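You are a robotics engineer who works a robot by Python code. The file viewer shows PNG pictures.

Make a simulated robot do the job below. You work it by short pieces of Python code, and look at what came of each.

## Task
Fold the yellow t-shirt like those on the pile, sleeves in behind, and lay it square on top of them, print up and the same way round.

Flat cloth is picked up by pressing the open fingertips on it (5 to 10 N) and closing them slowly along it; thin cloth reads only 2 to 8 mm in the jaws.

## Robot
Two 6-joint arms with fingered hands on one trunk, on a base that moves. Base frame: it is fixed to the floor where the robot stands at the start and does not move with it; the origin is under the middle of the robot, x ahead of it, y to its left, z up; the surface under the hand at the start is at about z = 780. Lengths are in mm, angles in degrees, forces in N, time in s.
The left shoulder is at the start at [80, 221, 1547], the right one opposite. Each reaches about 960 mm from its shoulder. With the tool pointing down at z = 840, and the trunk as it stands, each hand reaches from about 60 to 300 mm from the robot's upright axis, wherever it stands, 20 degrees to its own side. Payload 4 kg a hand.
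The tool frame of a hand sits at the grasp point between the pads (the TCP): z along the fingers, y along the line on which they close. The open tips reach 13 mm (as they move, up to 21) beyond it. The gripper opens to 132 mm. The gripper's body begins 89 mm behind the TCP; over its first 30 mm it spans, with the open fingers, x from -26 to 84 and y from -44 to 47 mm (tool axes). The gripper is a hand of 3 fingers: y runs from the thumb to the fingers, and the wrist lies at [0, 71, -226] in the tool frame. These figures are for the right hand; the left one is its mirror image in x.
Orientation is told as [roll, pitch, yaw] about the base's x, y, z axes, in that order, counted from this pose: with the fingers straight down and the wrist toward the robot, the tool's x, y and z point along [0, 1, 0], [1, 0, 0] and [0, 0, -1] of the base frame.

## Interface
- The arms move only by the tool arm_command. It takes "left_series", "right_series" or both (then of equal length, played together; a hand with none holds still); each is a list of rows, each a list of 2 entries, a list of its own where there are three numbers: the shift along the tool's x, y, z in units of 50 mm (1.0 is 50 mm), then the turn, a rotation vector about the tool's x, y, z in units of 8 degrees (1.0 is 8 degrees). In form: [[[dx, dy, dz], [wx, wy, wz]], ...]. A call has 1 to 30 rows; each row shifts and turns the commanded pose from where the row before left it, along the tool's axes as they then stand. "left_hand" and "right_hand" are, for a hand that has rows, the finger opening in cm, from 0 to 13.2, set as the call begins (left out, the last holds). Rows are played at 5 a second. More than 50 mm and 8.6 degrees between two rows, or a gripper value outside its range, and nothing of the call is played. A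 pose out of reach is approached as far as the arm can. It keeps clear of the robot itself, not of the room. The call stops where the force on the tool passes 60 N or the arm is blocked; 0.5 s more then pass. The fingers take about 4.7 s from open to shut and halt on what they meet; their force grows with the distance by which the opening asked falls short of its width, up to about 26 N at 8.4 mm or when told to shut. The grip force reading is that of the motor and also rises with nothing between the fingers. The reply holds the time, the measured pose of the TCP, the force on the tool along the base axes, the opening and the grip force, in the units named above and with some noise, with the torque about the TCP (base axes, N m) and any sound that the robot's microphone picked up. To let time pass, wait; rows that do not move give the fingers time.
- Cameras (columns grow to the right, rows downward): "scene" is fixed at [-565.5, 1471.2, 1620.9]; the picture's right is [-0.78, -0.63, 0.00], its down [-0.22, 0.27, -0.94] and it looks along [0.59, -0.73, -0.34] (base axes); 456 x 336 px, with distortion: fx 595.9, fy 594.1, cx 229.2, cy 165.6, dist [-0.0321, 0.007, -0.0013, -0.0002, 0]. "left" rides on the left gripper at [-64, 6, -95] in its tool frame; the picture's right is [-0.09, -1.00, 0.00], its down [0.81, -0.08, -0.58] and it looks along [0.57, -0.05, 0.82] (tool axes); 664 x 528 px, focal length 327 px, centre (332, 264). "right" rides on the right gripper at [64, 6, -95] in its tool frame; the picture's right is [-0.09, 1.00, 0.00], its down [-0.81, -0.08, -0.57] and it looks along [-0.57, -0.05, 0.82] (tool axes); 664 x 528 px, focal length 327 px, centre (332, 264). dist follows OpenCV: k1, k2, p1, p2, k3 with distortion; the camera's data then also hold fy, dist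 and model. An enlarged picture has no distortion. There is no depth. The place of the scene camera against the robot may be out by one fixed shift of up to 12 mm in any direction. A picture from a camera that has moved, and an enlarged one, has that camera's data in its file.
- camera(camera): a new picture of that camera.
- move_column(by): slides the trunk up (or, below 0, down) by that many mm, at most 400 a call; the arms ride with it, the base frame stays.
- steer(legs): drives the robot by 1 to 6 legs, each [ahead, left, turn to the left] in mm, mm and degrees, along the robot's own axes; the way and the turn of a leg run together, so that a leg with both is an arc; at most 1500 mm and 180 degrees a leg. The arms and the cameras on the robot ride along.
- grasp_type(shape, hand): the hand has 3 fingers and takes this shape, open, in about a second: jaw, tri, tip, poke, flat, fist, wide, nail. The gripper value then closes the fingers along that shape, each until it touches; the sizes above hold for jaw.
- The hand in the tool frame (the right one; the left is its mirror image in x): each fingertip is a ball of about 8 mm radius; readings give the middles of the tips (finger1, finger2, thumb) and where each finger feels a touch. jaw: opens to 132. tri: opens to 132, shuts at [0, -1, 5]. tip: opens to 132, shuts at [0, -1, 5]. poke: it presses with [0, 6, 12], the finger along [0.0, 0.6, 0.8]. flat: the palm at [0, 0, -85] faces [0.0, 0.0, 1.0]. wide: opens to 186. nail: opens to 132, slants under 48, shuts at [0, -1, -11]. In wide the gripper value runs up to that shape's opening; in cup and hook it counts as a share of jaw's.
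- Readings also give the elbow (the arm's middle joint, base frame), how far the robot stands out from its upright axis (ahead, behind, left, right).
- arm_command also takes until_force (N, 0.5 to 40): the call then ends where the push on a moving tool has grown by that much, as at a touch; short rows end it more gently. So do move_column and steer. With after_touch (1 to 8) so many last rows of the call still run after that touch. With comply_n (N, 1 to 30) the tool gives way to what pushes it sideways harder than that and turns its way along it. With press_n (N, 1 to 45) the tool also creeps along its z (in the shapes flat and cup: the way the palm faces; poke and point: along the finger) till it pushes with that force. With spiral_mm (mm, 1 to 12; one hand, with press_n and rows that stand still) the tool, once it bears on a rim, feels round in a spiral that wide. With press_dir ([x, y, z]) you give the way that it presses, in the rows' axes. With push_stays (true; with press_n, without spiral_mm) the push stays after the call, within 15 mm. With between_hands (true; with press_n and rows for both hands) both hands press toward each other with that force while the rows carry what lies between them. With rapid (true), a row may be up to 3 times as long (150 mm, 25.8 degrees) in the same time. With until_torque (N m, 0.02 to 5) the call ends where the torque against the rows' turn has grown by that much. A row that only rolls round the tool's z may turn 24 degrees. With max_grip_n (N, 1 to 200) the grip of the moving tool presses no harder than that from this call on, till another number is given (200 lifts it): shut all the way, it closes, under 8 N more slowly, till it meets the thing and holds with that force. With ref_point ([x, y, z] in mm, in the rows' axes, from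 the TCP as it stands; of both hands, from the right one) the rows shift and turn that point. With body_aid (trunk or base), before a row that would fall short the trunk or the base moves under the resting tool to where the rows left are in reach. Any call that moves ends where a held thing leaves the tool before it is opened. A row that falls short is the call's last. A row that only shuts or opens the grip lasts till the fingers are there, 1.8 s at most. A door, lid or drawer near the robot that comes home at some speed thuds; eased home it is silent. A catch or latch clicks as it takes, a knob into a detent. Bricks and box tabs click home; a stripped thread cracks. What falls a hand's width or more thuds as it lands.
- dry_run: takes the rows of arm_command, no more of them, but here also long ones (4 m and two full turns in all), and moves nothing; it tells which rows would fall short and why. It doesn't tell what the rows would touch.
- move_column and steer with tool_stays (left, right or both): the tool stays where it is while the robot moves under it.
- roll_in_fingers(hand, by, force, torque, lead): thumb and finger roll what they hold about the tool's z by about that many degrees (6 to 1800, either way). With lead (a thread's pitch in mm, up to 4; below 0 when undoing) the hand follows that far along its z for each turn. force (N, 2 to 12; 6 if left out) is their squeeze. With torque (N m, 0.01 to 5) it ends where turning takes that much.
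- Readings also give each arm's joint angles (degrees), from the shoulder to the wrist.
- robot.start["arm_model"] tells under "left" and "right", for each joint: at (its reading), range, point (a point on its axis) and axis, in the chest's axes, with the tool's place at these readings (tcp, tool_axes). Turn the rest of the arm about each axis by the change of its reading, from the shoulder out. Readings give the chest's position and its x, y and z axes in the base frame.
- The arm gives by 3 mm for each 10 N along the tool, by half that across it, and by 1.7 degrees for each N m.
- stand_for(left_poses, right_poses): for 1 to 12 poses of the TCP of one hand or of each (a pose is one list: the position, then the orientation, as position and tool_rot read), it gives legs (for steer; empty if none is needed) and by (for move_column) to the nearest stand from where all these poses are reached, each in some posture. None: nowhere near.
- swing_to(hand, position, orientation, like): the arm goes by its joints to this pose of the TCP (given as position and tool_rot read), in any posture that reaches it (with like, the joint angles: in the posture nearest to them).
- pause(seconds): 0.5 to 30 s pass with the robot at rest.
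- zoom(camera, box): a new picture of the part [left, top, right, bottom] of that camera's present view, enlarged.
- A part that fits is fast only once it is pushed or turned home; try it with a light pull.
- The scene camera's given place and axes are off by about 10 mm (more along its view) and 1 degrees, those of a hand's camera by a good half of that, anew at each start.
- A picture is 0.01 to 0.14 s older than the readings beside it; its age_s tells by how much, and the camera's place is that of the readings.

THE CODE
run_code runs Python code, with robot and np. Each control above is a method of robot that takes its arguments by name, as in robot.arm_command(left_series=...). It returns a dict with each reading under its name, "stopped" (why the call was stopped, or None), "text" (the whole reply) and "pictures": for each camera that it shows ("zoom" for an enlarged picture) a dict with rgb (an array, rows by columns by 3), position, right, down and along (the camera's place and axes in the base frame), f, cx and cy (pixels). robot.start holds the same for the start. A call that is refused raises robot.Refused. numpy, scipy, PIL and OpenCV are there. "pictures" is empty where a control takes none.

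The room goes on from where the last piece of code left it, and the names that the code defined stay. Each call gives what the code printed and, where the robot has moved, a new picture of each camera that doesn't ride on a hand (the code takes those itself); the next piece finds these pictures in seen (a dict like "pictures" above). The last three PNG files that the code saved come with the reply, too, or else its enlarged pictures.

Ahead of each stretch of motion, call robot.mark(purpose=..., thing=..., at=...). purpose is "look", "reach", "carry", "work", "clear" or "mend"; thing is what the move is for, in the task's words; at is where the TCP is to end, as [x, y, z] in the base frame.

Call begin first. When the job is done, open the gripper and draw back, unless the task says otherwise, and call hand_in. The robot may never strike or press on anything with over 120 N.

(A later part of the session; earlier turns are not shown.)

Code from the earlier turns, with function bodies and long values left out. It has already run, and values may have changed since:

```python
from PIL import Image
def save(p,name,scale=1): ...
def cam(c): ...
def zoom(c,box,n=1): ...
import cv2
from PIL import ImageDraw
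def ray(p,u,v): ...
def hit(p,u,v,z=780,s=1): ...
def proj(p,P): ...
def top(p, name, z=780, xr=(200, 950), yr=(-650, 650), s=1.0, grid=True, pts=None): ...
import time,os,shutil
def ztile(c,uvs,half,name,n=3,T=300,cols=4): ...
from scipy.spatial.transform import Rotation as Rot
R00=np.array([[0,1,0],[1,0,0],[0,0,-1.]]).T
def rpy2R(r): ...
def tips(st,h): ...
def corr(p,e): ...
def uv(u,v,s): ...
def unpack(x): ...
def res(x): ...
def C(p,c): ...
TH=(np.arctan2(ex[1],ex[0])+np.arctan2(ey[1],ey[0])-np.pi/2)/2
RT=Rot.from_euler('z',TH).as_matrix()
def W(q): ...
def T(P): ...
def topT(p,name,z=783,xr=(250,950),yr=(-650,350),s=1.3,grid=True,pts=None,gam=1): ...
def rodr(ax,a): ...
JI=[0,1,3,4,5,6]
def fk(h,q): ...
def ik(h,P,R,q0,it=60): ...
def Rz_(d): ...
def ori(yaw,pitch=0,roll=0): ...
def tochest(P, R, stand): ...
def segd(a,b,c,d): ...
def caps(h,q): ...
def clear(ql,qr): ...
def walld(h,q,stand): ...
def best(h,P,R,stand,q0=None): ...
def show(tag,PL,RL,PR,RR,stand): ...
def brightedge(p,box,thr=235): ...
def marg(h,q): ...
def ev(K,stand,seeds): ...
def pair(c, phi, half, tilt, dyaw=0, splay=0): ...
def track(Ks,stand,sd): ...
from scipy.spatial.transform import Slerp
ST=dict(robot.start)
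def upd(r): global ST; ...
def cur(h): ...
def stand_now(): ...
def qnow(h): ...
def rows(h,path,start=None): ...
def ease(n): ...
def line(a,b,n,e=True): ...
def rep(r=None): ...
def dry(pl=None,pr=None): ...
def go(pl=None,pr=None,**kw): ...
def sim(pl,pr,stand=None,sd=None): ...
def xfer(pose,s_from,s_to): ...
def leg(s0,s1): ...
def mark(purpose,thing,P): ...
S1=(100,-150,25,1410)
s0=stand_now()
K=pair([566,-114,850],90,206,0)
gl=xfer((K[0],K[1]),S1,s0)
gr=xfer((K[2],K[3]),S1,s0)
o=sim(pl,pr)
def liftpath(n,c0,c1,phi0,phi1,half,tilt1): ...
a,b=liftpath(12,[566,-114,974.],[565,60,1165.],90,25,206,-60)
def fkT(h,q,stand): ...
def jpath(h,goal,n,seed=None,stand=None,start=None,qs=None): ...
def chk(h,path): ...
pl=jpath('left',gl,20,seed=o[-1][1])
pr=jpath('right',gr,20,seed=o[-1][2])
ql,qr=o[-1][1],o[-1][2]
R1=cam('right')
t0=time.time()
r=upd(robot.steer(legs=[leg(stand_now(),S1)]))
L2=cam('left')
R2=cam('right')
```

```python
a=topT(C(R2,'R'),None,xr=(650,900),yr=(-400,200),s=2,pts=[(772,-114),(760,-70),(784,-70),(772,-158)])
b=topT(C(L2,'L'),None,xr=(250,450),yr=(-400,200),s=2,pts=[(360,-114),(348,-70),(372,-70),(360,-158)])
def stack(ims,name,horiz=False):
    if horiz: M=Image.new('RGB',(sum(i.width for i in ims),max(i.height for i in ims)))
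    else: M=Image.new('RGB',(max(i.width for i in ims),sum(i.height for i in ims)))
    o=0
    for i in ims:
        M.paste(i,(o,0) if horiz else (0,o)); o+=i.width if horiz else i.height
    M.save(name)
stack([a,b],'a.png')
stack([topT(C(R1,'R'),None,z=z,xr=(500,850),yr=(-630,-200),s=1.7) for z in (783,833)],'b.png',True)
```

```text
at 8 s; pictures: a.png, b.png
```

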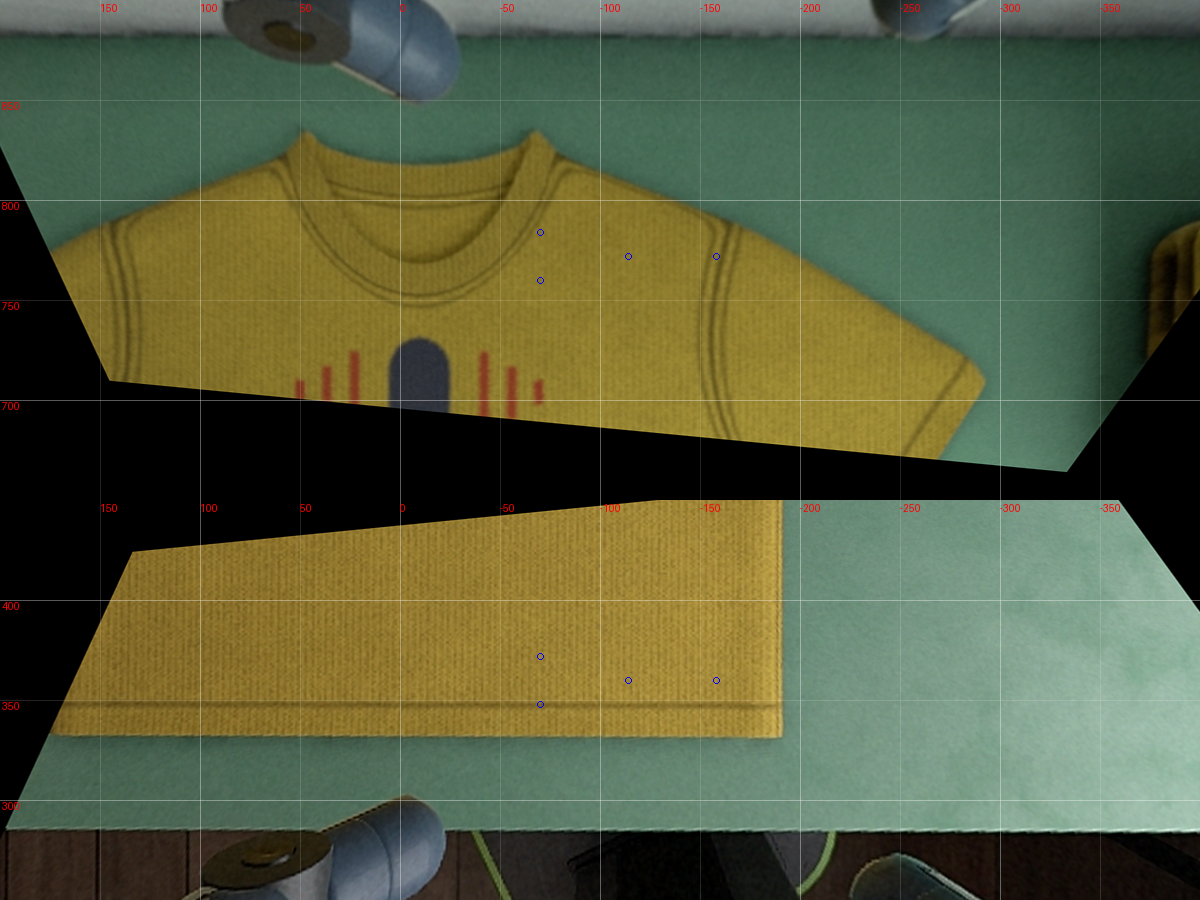

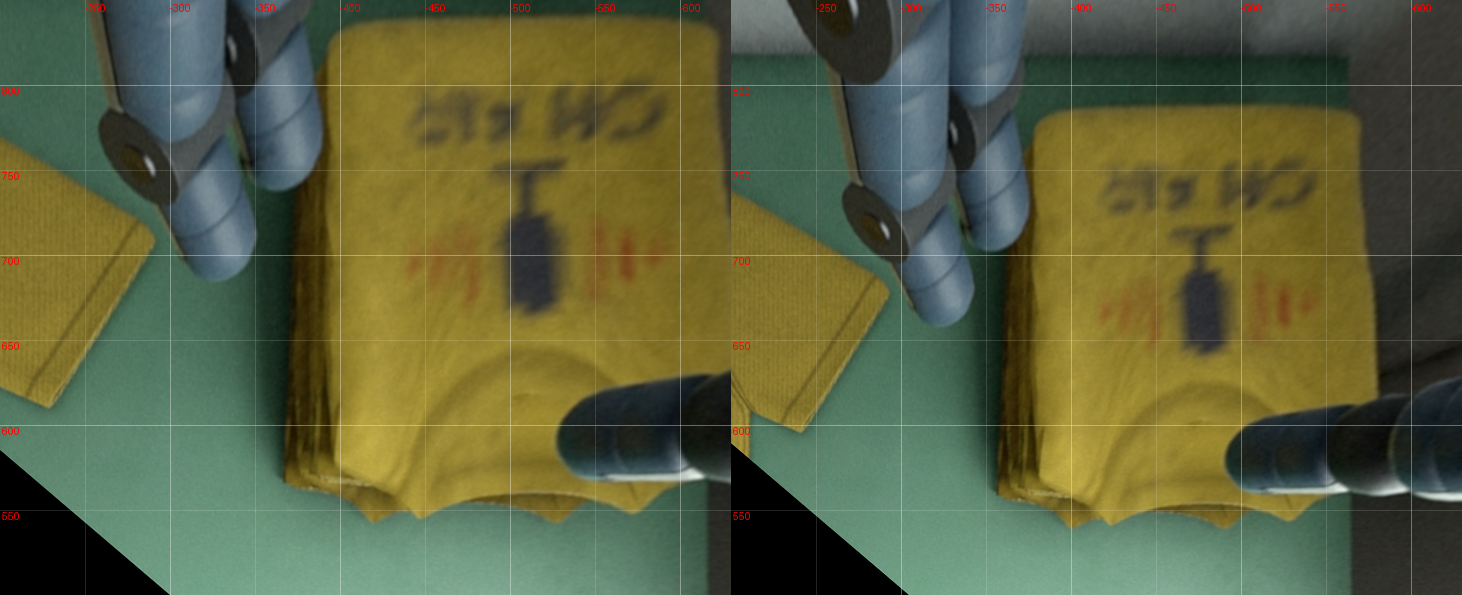

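```python
r=upd(robot.move_column(by=-137)); rep(r)
K=pair([566,-113,802],90,206,0)
pl=line(cur('left'),(K[0],K[1]),6); pr=line(cur('right'),(K[2],K[3]),6)
go(pl,pr)
Z=[[0,0,0],[0,0,0]]
def still(n,hands=('left','right'),**kw):
    for h in hands: kw[h+'_series']=[Z]*n
    r=upd(robot.arm_command(**kw)); rep(r); return r
mark('work','yellow t-shirt',[772,-113,796])
r=still(6,press_n=7)
print(r['text'])
```

```text
stopped: None
left [ 362.8 -111.7  851.7] [-0.   0.1 90.2] F [-1.   0.5  1. ] w 70.2 g 0.1 q [-50. -11. 114.  36. -85. 118.]
right [ 772.3 -109.7  853.4] [ 0.2 -0.2 90.5] F [-0.4 -0.2  0.1] w 69.8 g 0.0 q [  -3.   31.   60.  -37. -109.  -69.]
stand [  99.8 -146.2   25.3 1410.6] t 10.1
stopped: None
left [ 359.5 -112.5  800.9] [ 0.   0.  90.1] F [-0.7  0.4  1.2] w 70.2 g 0.2 q [-50. -12. 106.  36. -78. 113.]
right [ 771.7 -113.   800.7] [ 0.3 -0.1 89.9] F [-0.4  0.1  0.7] w 69.8 g 0.0 q [  -3.   33.   48.  -35. -101.  -62.]
stand [  99.8 -146.2   25.3 1410.7] t 12.4
wall s 2
stopped: None
left [ 358.7 -113.3  796.4] [-0.1 -0.1 90.1] F [-0.1  0.7  3.9] w 70.3 g 0.2 q [-51. -12. 106.  36. -77. 112.]
right [ 771.9 -112.6  795.7] [ 0.  -0.2 90. ] F [-2.4 -0.9  8.2] w 69.7 g 0.1 q [  -3.   34.   46.  -35. -100.  -62.]
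stand [  99.8 -146.2   25.3 1410.8] t 14.3
clock: 14.3
left_position: [372.6, -51.6, 796.4]
left_tool_rot: [-0.1, -0.1, 99.7]
left_contact_force: [-0.2, 0.7, 3.9]
left_mean force: [-0.53, 0.37, 2.4]
left_ft_torque: [0.15, -0.13, 0.06]
left_width: 70.3
left_gripper_force: 0.2
left_shape: jaw
left_fingertips: [[-11.8, 43.0, 5.5], [12.0, 43.3, 4.8], [0.3, -44.3, 4.2]]
left_joint angles: [-50.6, -11.5, 0.0, 105.6, 36.4, -77.3, 112.4]
left_elbow: [28.0, 109.0, 1036.0]
right_position: [779.9, 18.3, 795.7]
right_tool_rot: [0.0, -0.2, 99.6]
right_contact_force: [-2.2, -1.3, 8.2]
right_mean force: [-0.79, -0.72, 4.82]
right_ft_torque: [0.28, -0.02, 0.11]
right_width: 69.7
right_gripper_force: 0.1
right_shape: jaw
right_fingertips: [[12.1, 44.0, 4.5], [-12.0, 44.0, 4.6], [0.2, -44.6, 4.0]]
right_joint angles: [-2.8, 33.5, 0.0, 46.5, -34.9, -99.5, -61.5]
right_elbow: [507.0, -116.0, 1119.0]
left joints allow a turn about the tool's z of: [60.0, -50.0]
right joints allow a turn about the tool's z of: [50.0, -100.0]
trunk travel left (down, up): [-663.0, 177.0]
robot x, y, heading: [122.9, -127.4, 34.9]
stands out: [700.0, 290.0, 320.0, 330.0]
chest position: [127.2, -126.7, 1410.8]
chest axes: [[0.8188, 0.5741, -0.0011], [-0.5741, 0.8188, 0.0], [0.0009, 0.0006, 1.0]]
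at 14 s; pictures: scene
```

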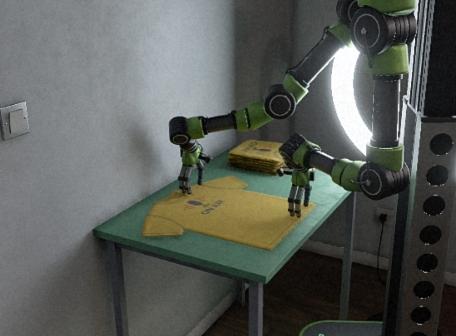

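```python
rw=[[[0,0,0],[-0.6/8,0,0]]]*2+[Z]*4
r=upd(robot.arm_command(left_series=rw,right_series=rw,press_n=8)); rep(r)
print(ST['left_ft_torque'],ST['right_ft_torque'],ST['left_fingertips'],ST['right_fingertips'])
print([l for l in r['text'].split('\n') if 'touch' in l or 'feel' in l])
save(cam('left'),'a.png',1.2);save(cam('right'),'b.png',1.2)
```

```text
stopped: None
left [ 358.9 -113.2  795.8] [-0.2 -0.7 90.1] F [-1.   1.   9.9] w 69.7 g 0.1 q [-51. -11. 106.  36. -77. 113.]
right [ 772.  -112.7  795.2] [-0.2 -0.9 90.1] F [-1.4 -1.   6.5] w 69.8 g 0.0 q [ -3.  33.  48. -34. -99. -62.]
stand [  99.8 -146.2   25.3 1410.8] t 15.8
[-0.16, -0.18, 0.07] [0.02, -0.08, 0.01] [[-11.8, 43.0, 5.5], [12.0, 43.3, 4.8], [0.3, -44.3, 4.2]] [[12.1, 44.0, 4.5], [-12.0, 44.0, 4.6], [0.2, -44.6, 4.0]]
[]
at 16 s; pictures: scene, a.png, b.png
```

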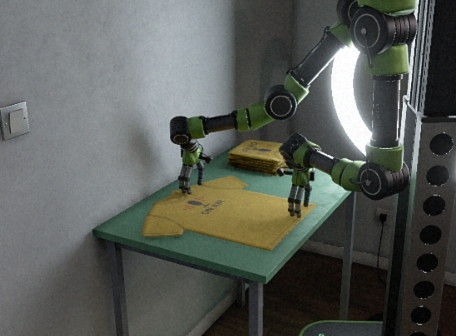

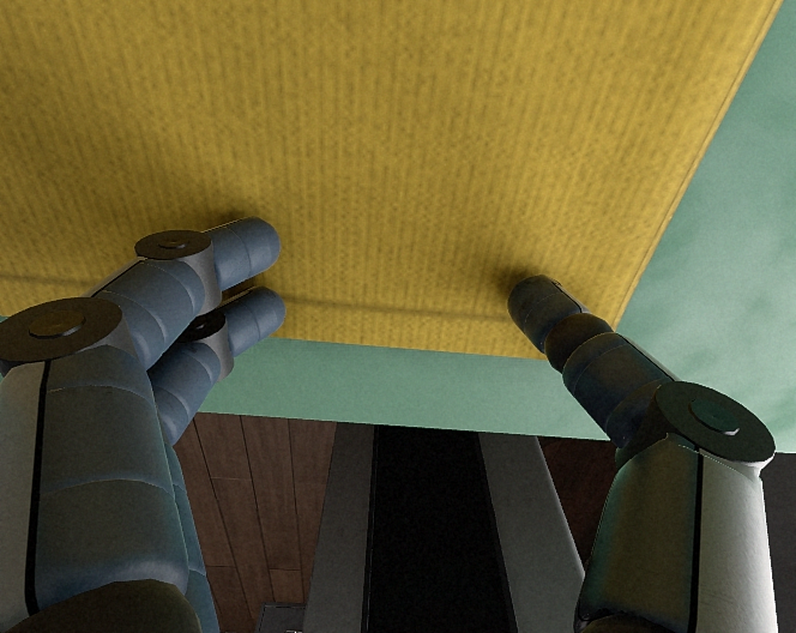

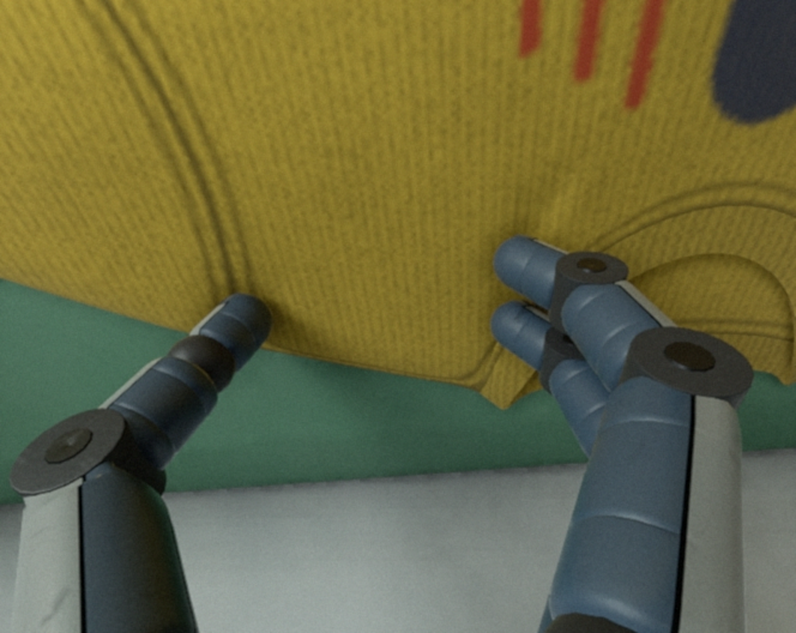

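```python
r=still(14,press_n=7,left_hand=0,right_hand=0)
print(ST['left_fingertips'],ST['right_fingertips'])
print([l for l in r['text'].split('\n') if 'touch' in l or 'feel' in l])
def look(box=[135,135,325,255],n=4,name='c.png',s=2.4):
    p=zoom('scene',box,n); p2=dict(p); p2['rgb']=255*(p['rgb']/255)**0.85; save(p2,name,s); return C(p,'S')
def hands(s=1.05,name='a.png'):
    global Lc,Rc
    Lc=C(cam('left'),'L');Rc=C(cam('right'),'R')
    stack([Image.fromarray(p['rgb']).resize((int(664*s),int(528*s)),Image.LANCZOS) for p in (Lc,Rc)],name,True)
hands(); Sv=look(); Sh=look([268,190,328,234],name='b.png',s=2)
```

```text
stopped: None
left [ 359.4 -113.2  796.5] [-0.1 -1.1 90.1] F [ 0.1 -0.   6.5] w 0.0 g 26.1 q [-51. -11. 106.  35. -78. 113.]
right [ 772.6 -112.   796. ] [-0.3 -1.1 90.1] F [-2.   1.7  6.3] w 0.0 g 25.9 q [ -3.  33.  48. -34. -99. -62.]
stand [  99.8 -146.2   25.3 1410.7] t 22.7
[[-12.2, 3.1, 5.0], [11.7, 2.7, 4.8], [0.3, -10.5, 3.6]] [[11.4, 10.1, 4.6], [-11.8, 11.4, 6.5], [-0.6, -8.0, 4.8]]
[]
at 23 s; pictures: scene, a.png, c.png, b.png
```

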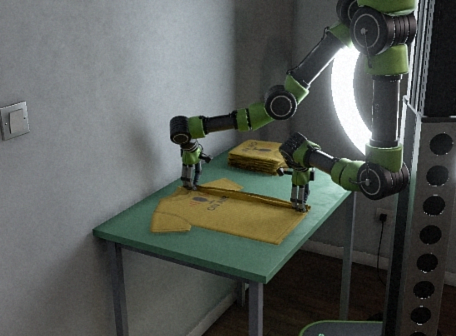

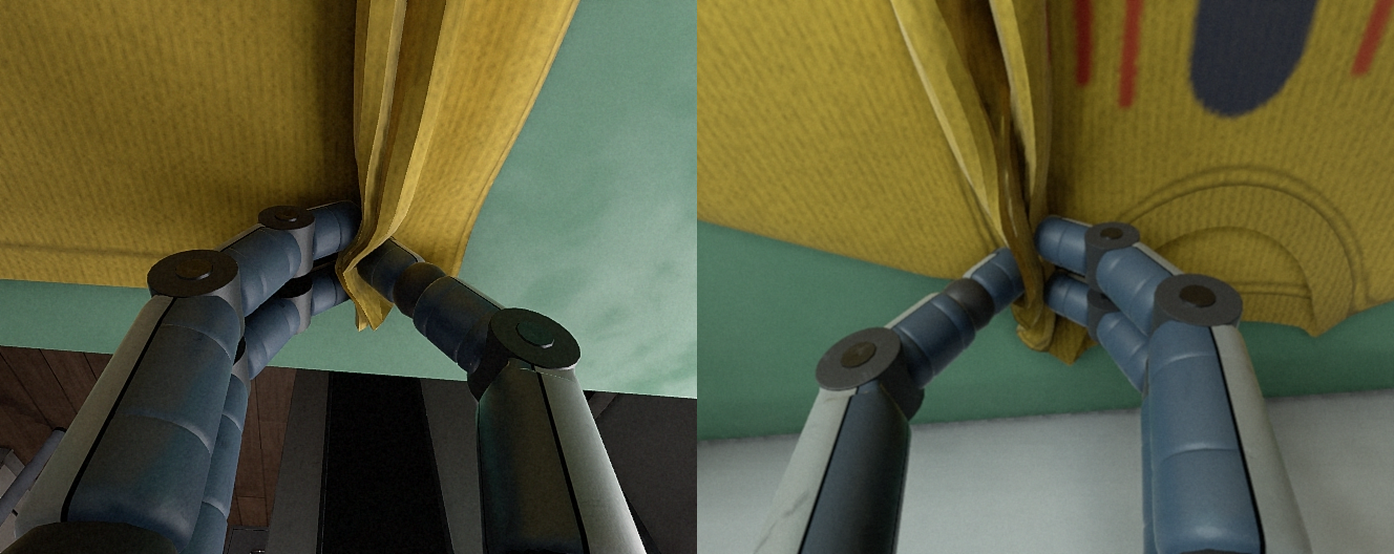

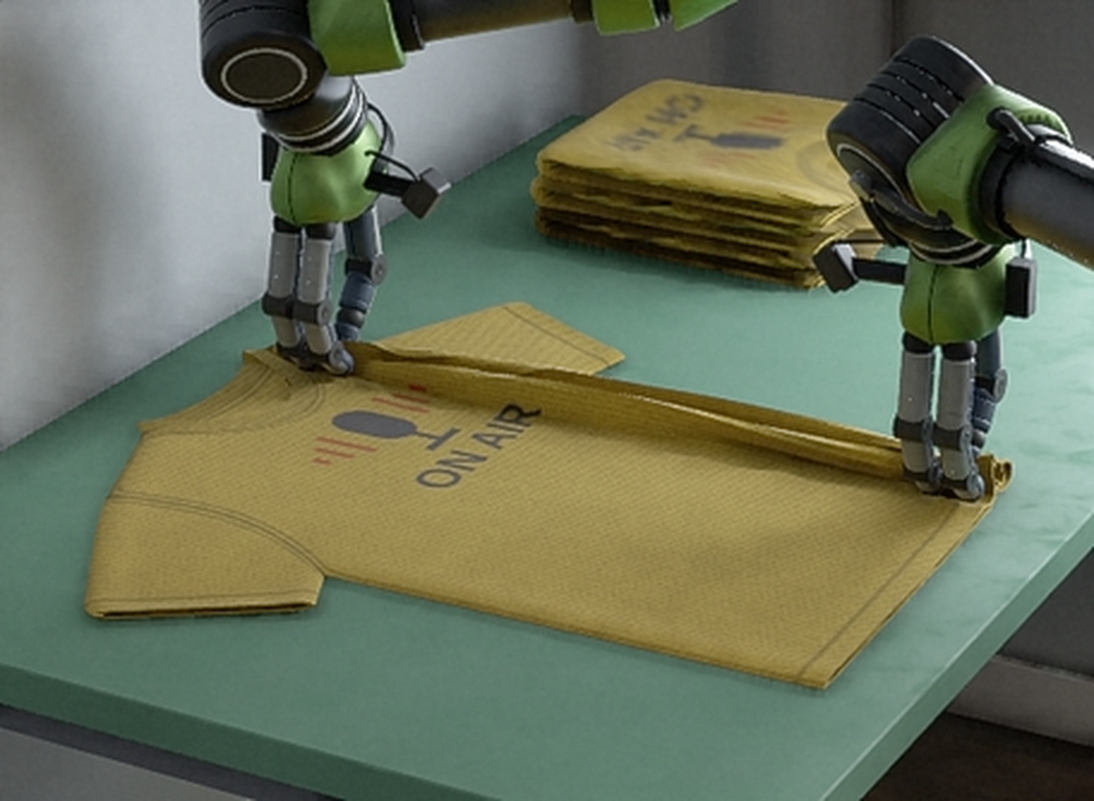

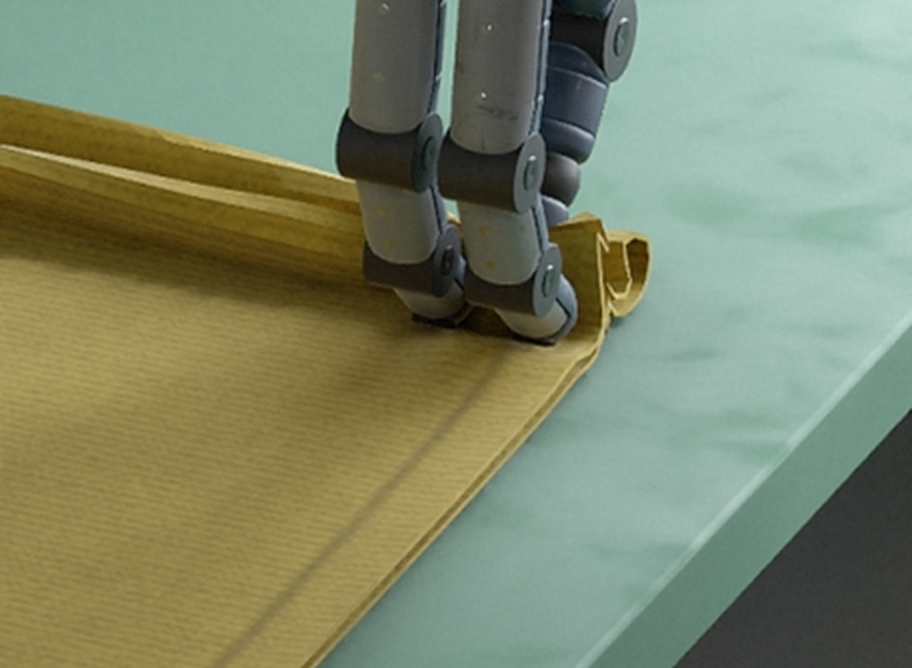

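```python
a=zoom('left',[270,170,430,330],3); b=zoom('right',[240,190,410,360],3)
stack([Image.fromarray((255*(p['rgb']/255)**0.75).astype(np.uint8)) for p in (a,b)],'a.png',True)
p=look([295,198,317,214],n=6,name='b.png',s=2)
topT(Sv,'c.png')
```

```text
at 23 s; pictures: a.png, b.png, c.png
```

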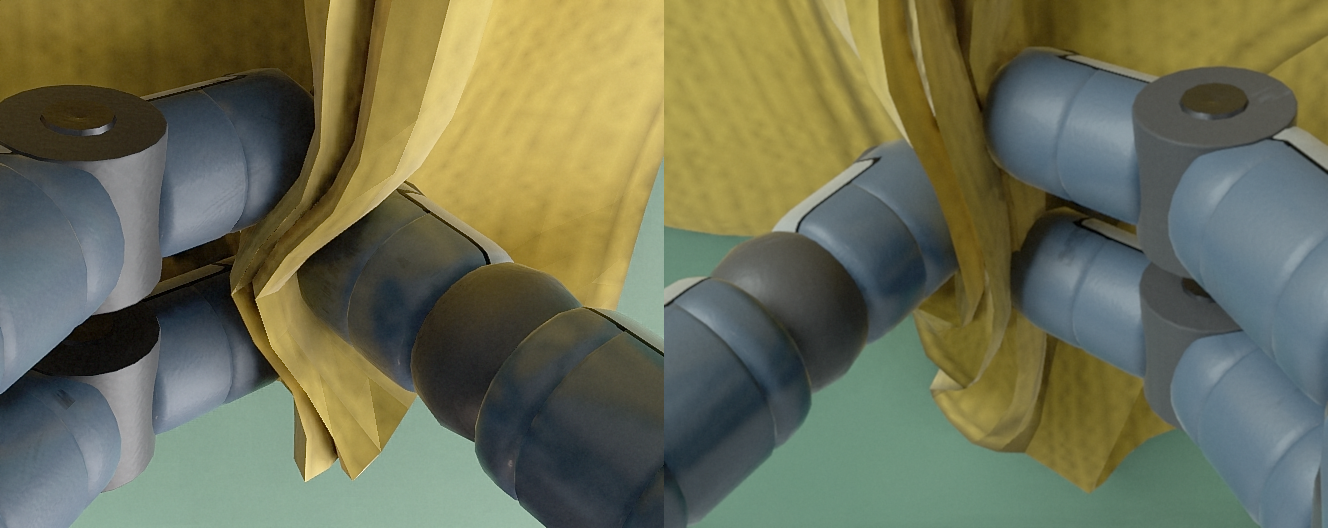

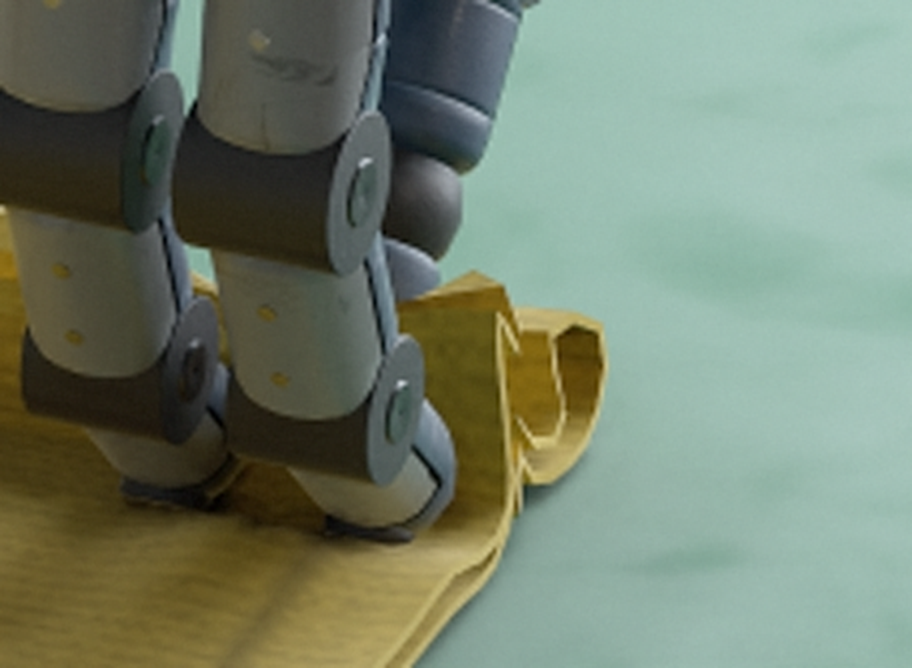

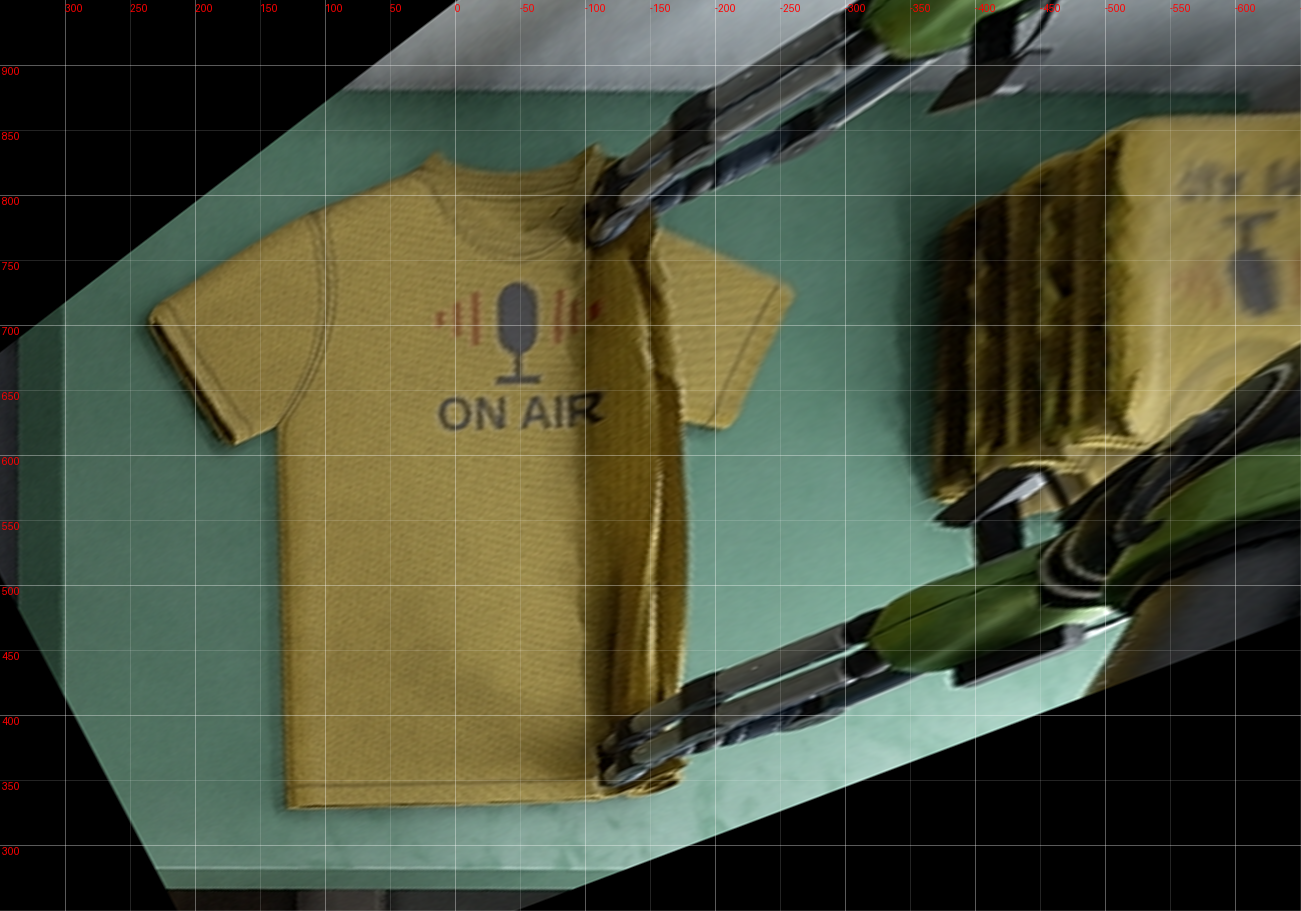

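```python
mark('work','yellow t-shirt',[772,-113,972])
r=upd(robot.move_column(by=175)); rep(r)
hands(); Sv=look([135,100,345,255]); 
```

```text
stopped: None
left [ 359.7 -112.7  968.2] [ 0.1 -1.3 90.1] F [-0.3  0.2  0.2] w 0.0 g 26.1 q [-51. -11. 105.  35. -77. 113.]
right [ 772.4 -113.1  967.3] [-0.1 -1.  90.1] F [-1.2  0.2 -0.5] w 0.0 g 25.7 q [ -2.  33.  48. -34. -99. -62.]
stand [  99.8 -146.2   25.3 1584.9] t 25.5
at 26 s; pictures: scene, a.png, c.png
```

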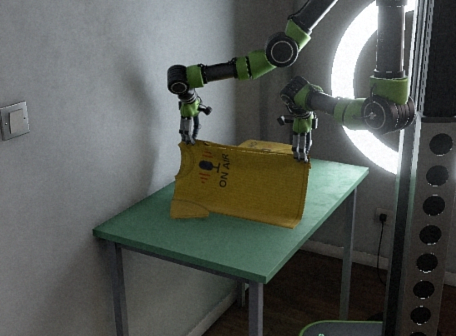

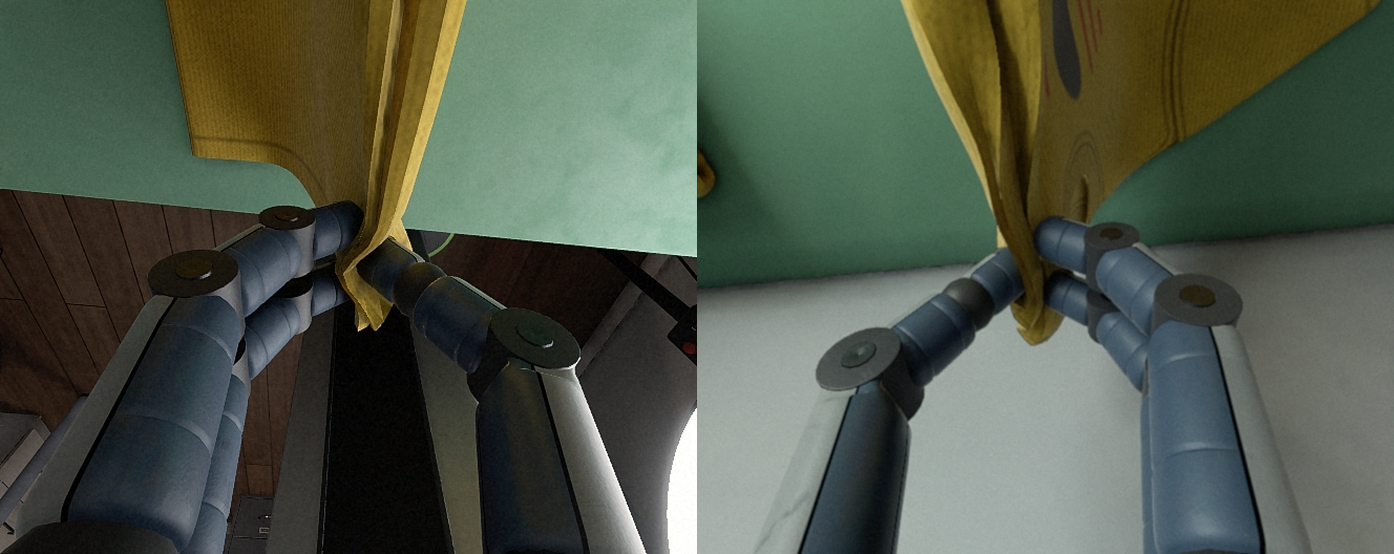

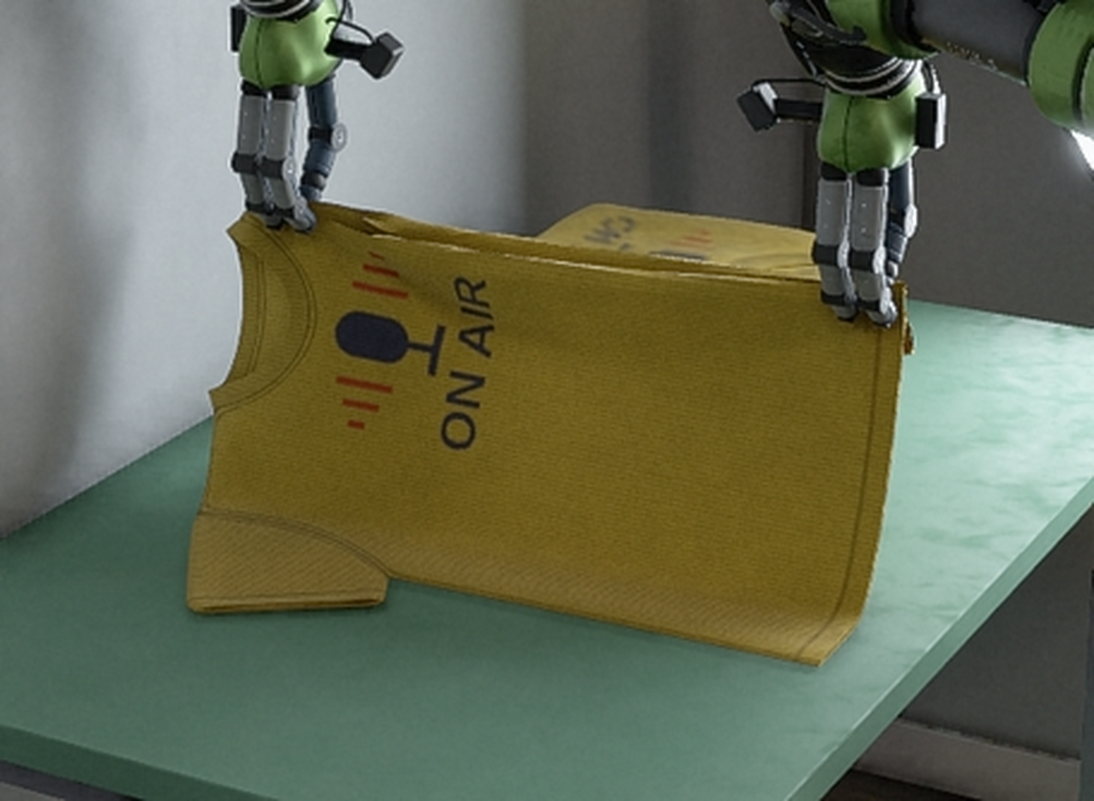

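```python
def side(p,name,axis,val,hr,zr,s=3,gam=0.8):
    # vertical plane: axis 'a' -> a=val, horizontal b (left is +b); axis 'b' -> b=val, horizontal a (left is +a)
    hs=np.arange(hr[1],hr[0],-1/s); zs=np.arange(zr[1],zr[0],-1/s); H,Zz=np.meshgrid(hs,zs)
    P=np.stack([np.full_like(H,val),H,Zz] if axis=='a' else [H,np.full_like(H,val),Zz],-1)@RT.T
    u,v=proj(p,P); im=cv2.remap(np.asarray(p['rgb']).astype(np.float32),u.astype(np.float32),v.astype(np.float32),cv2.INTER_CUBIC)
    im=Image.fromarray((255*(np.clip(im,0,255)/255)**gam).astype(np.uint8)); d=ImageDraw.Draw(im,'RGBA')
    for z in range(int(np.ceil(zr[0]/20))*20,int(zr[1]),20):
        r=(zr[1]-z)*s; d.line([(0,r),(im.width,r)],fill=(255,255,255,90 if z%100==0 else 35)); d.text((2,r),str(z),fill=(255,0,0))
    for y in range(int(np.ceil(hr[0]/20))*20,int(hr[1]),20):
        c=(hr[1]-y)*s; d.line([(c,0),(c,im.height)],fill=(255,255,255,90 if y%100==0 else 35)); d.text((c,2),str(y),fill=(255,0,0))
    if name: im.save(name)
    return im
p=look([262,150,330,234],n=6,name='b.png',s=2)
stack([side(p,None,'a',331,(-190,0),(760,1000)),side(Lc,None,'a',331,(-190,0),(760,1000))],'a.png',True)
```

```text
at 26 s; pictures: b.png, a.png
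```

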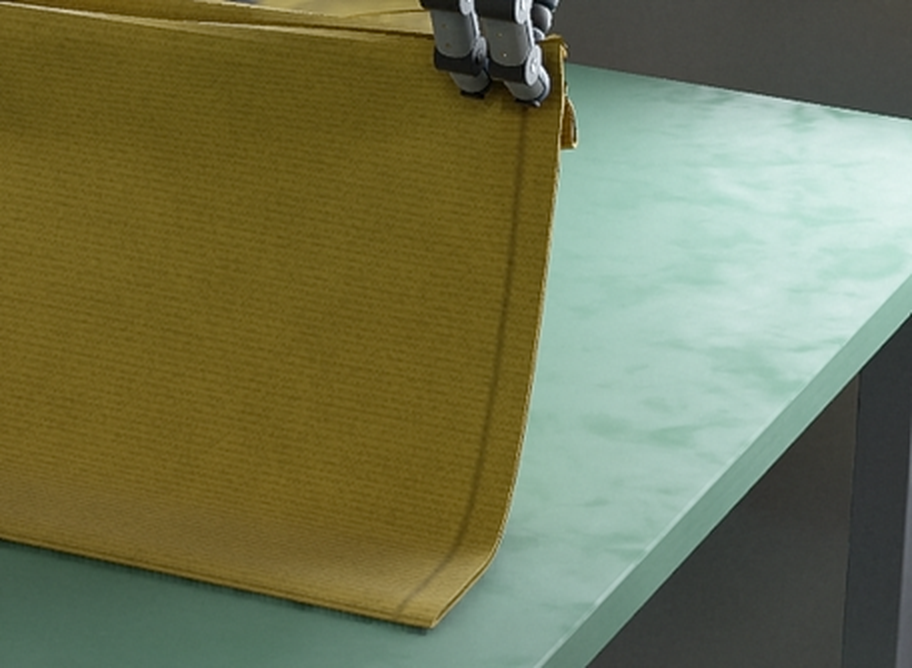

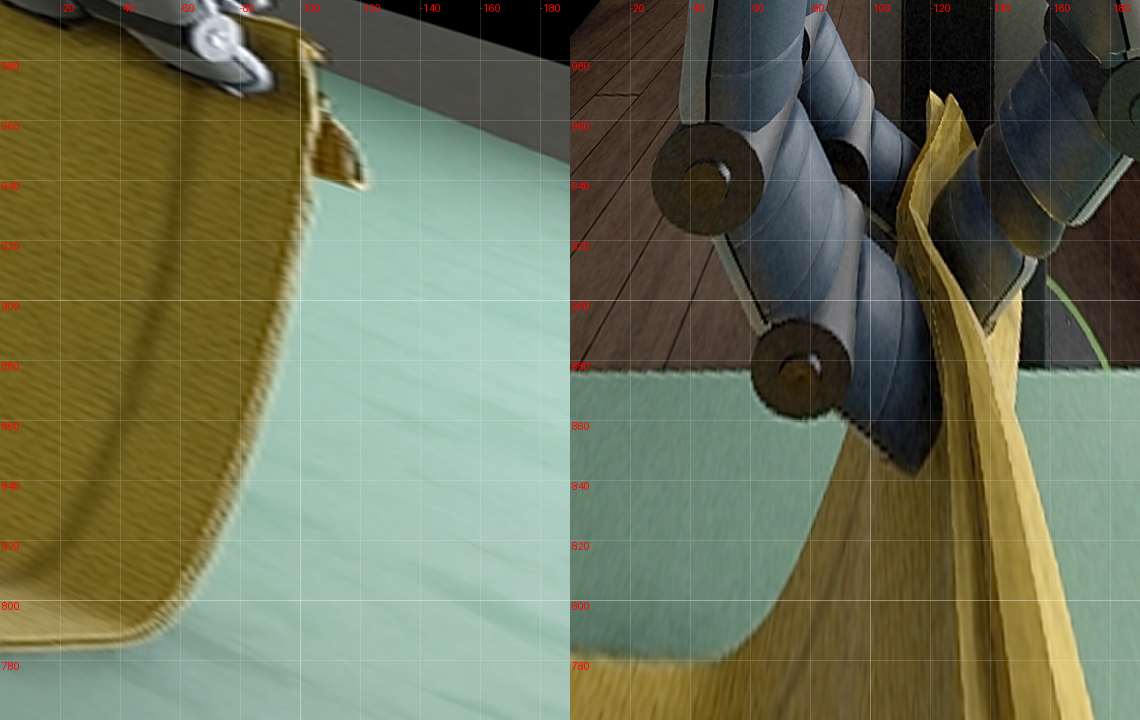

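```python
HALF=206.5
c0=(cur('left')[0]+cur('right')[0])/2
pl,pr=liftpath(24,c0,[565,55,1152.],90,25,HALF,-55)
chk('left',pl);chk('right',pr); sim(pl,pr); dry(pl,pr)
```

```text
left max step 23.4 5.2 min z 970
right max step 14.0 5.2 min z 970
marg [15, 15, 13, 12, 11, 10, 9, 9, 8, 8, 8, 9, 10, 11, 12, 13, 13, 14, 14, 14, 14, 13, 12, 11] 
clr [98, 98, 99, 102, 107, 114, 124, 135, 148, 163, 180, 197, 213, 226, 239, 241, 241, 241, 241, 241, 241, 241, 241, 241] 
wall [46, 46, 46, 48, 53, 59, 69, 81, 95, 112, 125, 133, 142, 152, 161, 170, 178, 186, 192, 198, 203, 207, 210, 212] [  -6.  -11.  129.   -2. -103.    5.] [   0.  -12.  130.    0. -103.   -0.]
every row is in reach
left fingertips at the last pose, as now bent (base frame): [[442.0, 312.0, 1152.0], [428.0, 331.0, 1152.0], [428.0, 317.0, 1142.0]]
right fingertips at the last pose, as now bent (base frame): [[666.0, -6.0, 1158.0], [680.0, -26.0, 1157.0], [664.0, -22.0, 1143.0]]
at 26 s; pictures: scene
```

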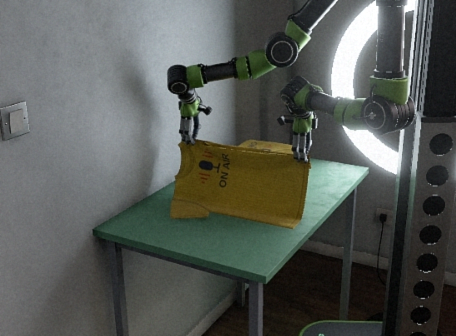

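```python
mark('work','yellow t-shirt',[527,-276,1152])
go(pl,pr)
hands(); Sv=look([130,20,380,255],name='b.png')
print(ST['left_fingertips'],ST['right_fingertips'])
```

```text
stopped: None
left [ 477.5  242.  1152.5] [  0.3 -55.2  24.8] F [ 0.9 -0.5 -2.5] w 0.0 g 26.6 q [  -6.  -12.  130.   -2. -103.    5.]
right [ 651.8 -132.2 1152.8] [  0.2 -54.9  24.7] F [-0.9  1.  -2.4] w 0.0 g 26.0 q [   0.  -12.  131.    0. -104.    0.]
stand [  99.8 -146.2   25.3 1584.9] t 31.3
wall s 39
[[-12.1, 2.6, 6.2], [11.7, 2.7, 4.8], [0.6, -10.6, 2.4]] [[11.4, 10.1, 4.6], [-11.3, 10.9, 5.8], [-0.1, -5.8, 4.6]]
at 32 s; pictures: scene, a.png, b.png
```

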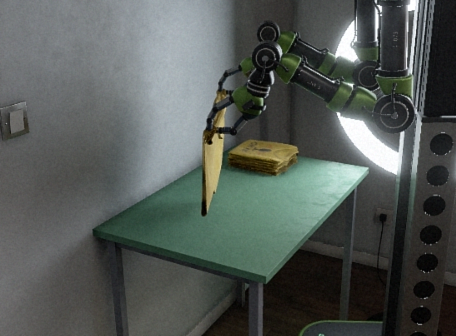

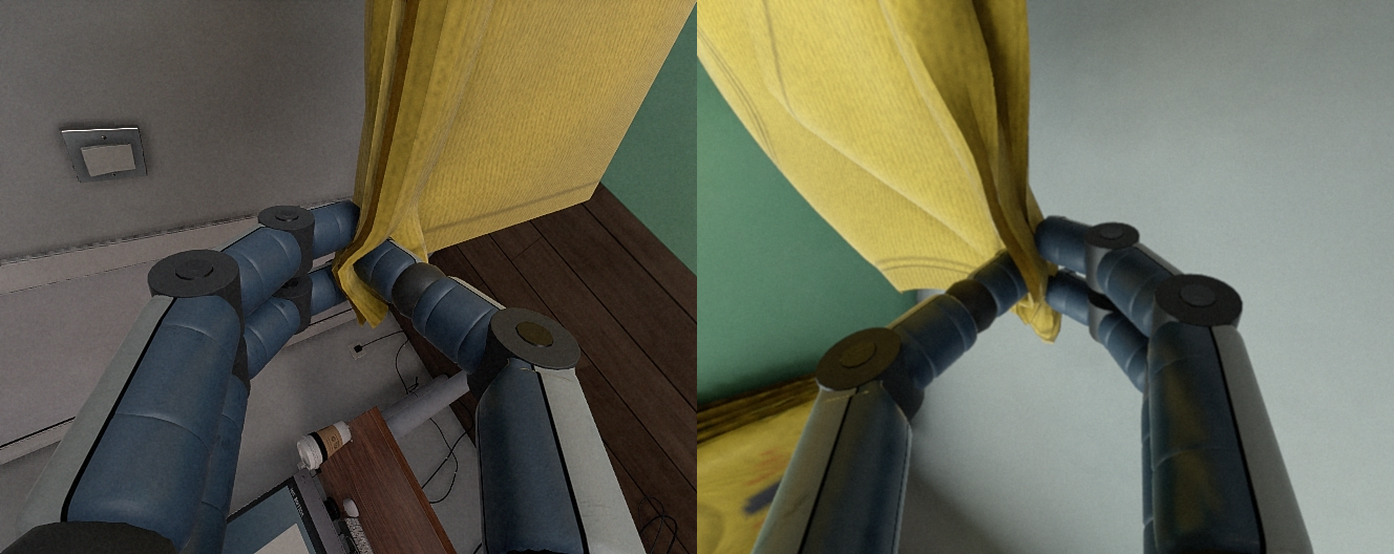

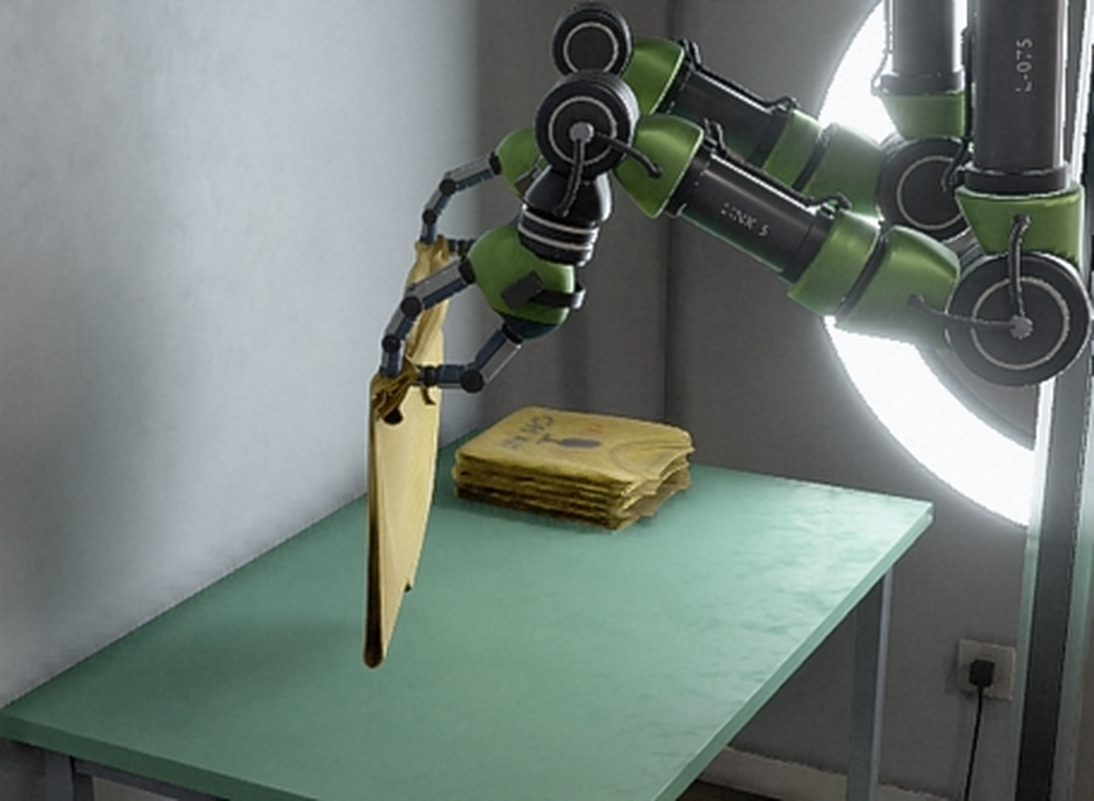

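```python
p=look([190,112,250,156],n=6,name='a.png',s=2.2)
S2=(20,-50,0)
r=upd(robot.steer(legs=[leg(stand_now(),S2)])); rep(r)
hands(name='b.png'); Sv=look([130,20,380,255],name='c.png')
```

```text
stopped: None
left [ 524.5  145.6 1152.7] [  0.1 -55.1   0.2] F [ 0.7 -0.3 -2.4] w 0.0 g 25.7 q [  -6.  -12.  130.   -2. -104.    5.]
right [ 525.2 -266.9 1153. ] [  0.2 -54.9  -0. ] F [-0.3  1.4 -1.8] w 0.0 g 26.4 q [   0.  -12.  131.    0. -104.    0.]
stand [ 2.2900e+01 -4.9900e+01  8.0000e-01  1.5849e+03] t 34.5
at 35 s; pictures: scene, a.png, b.png, c.png
```

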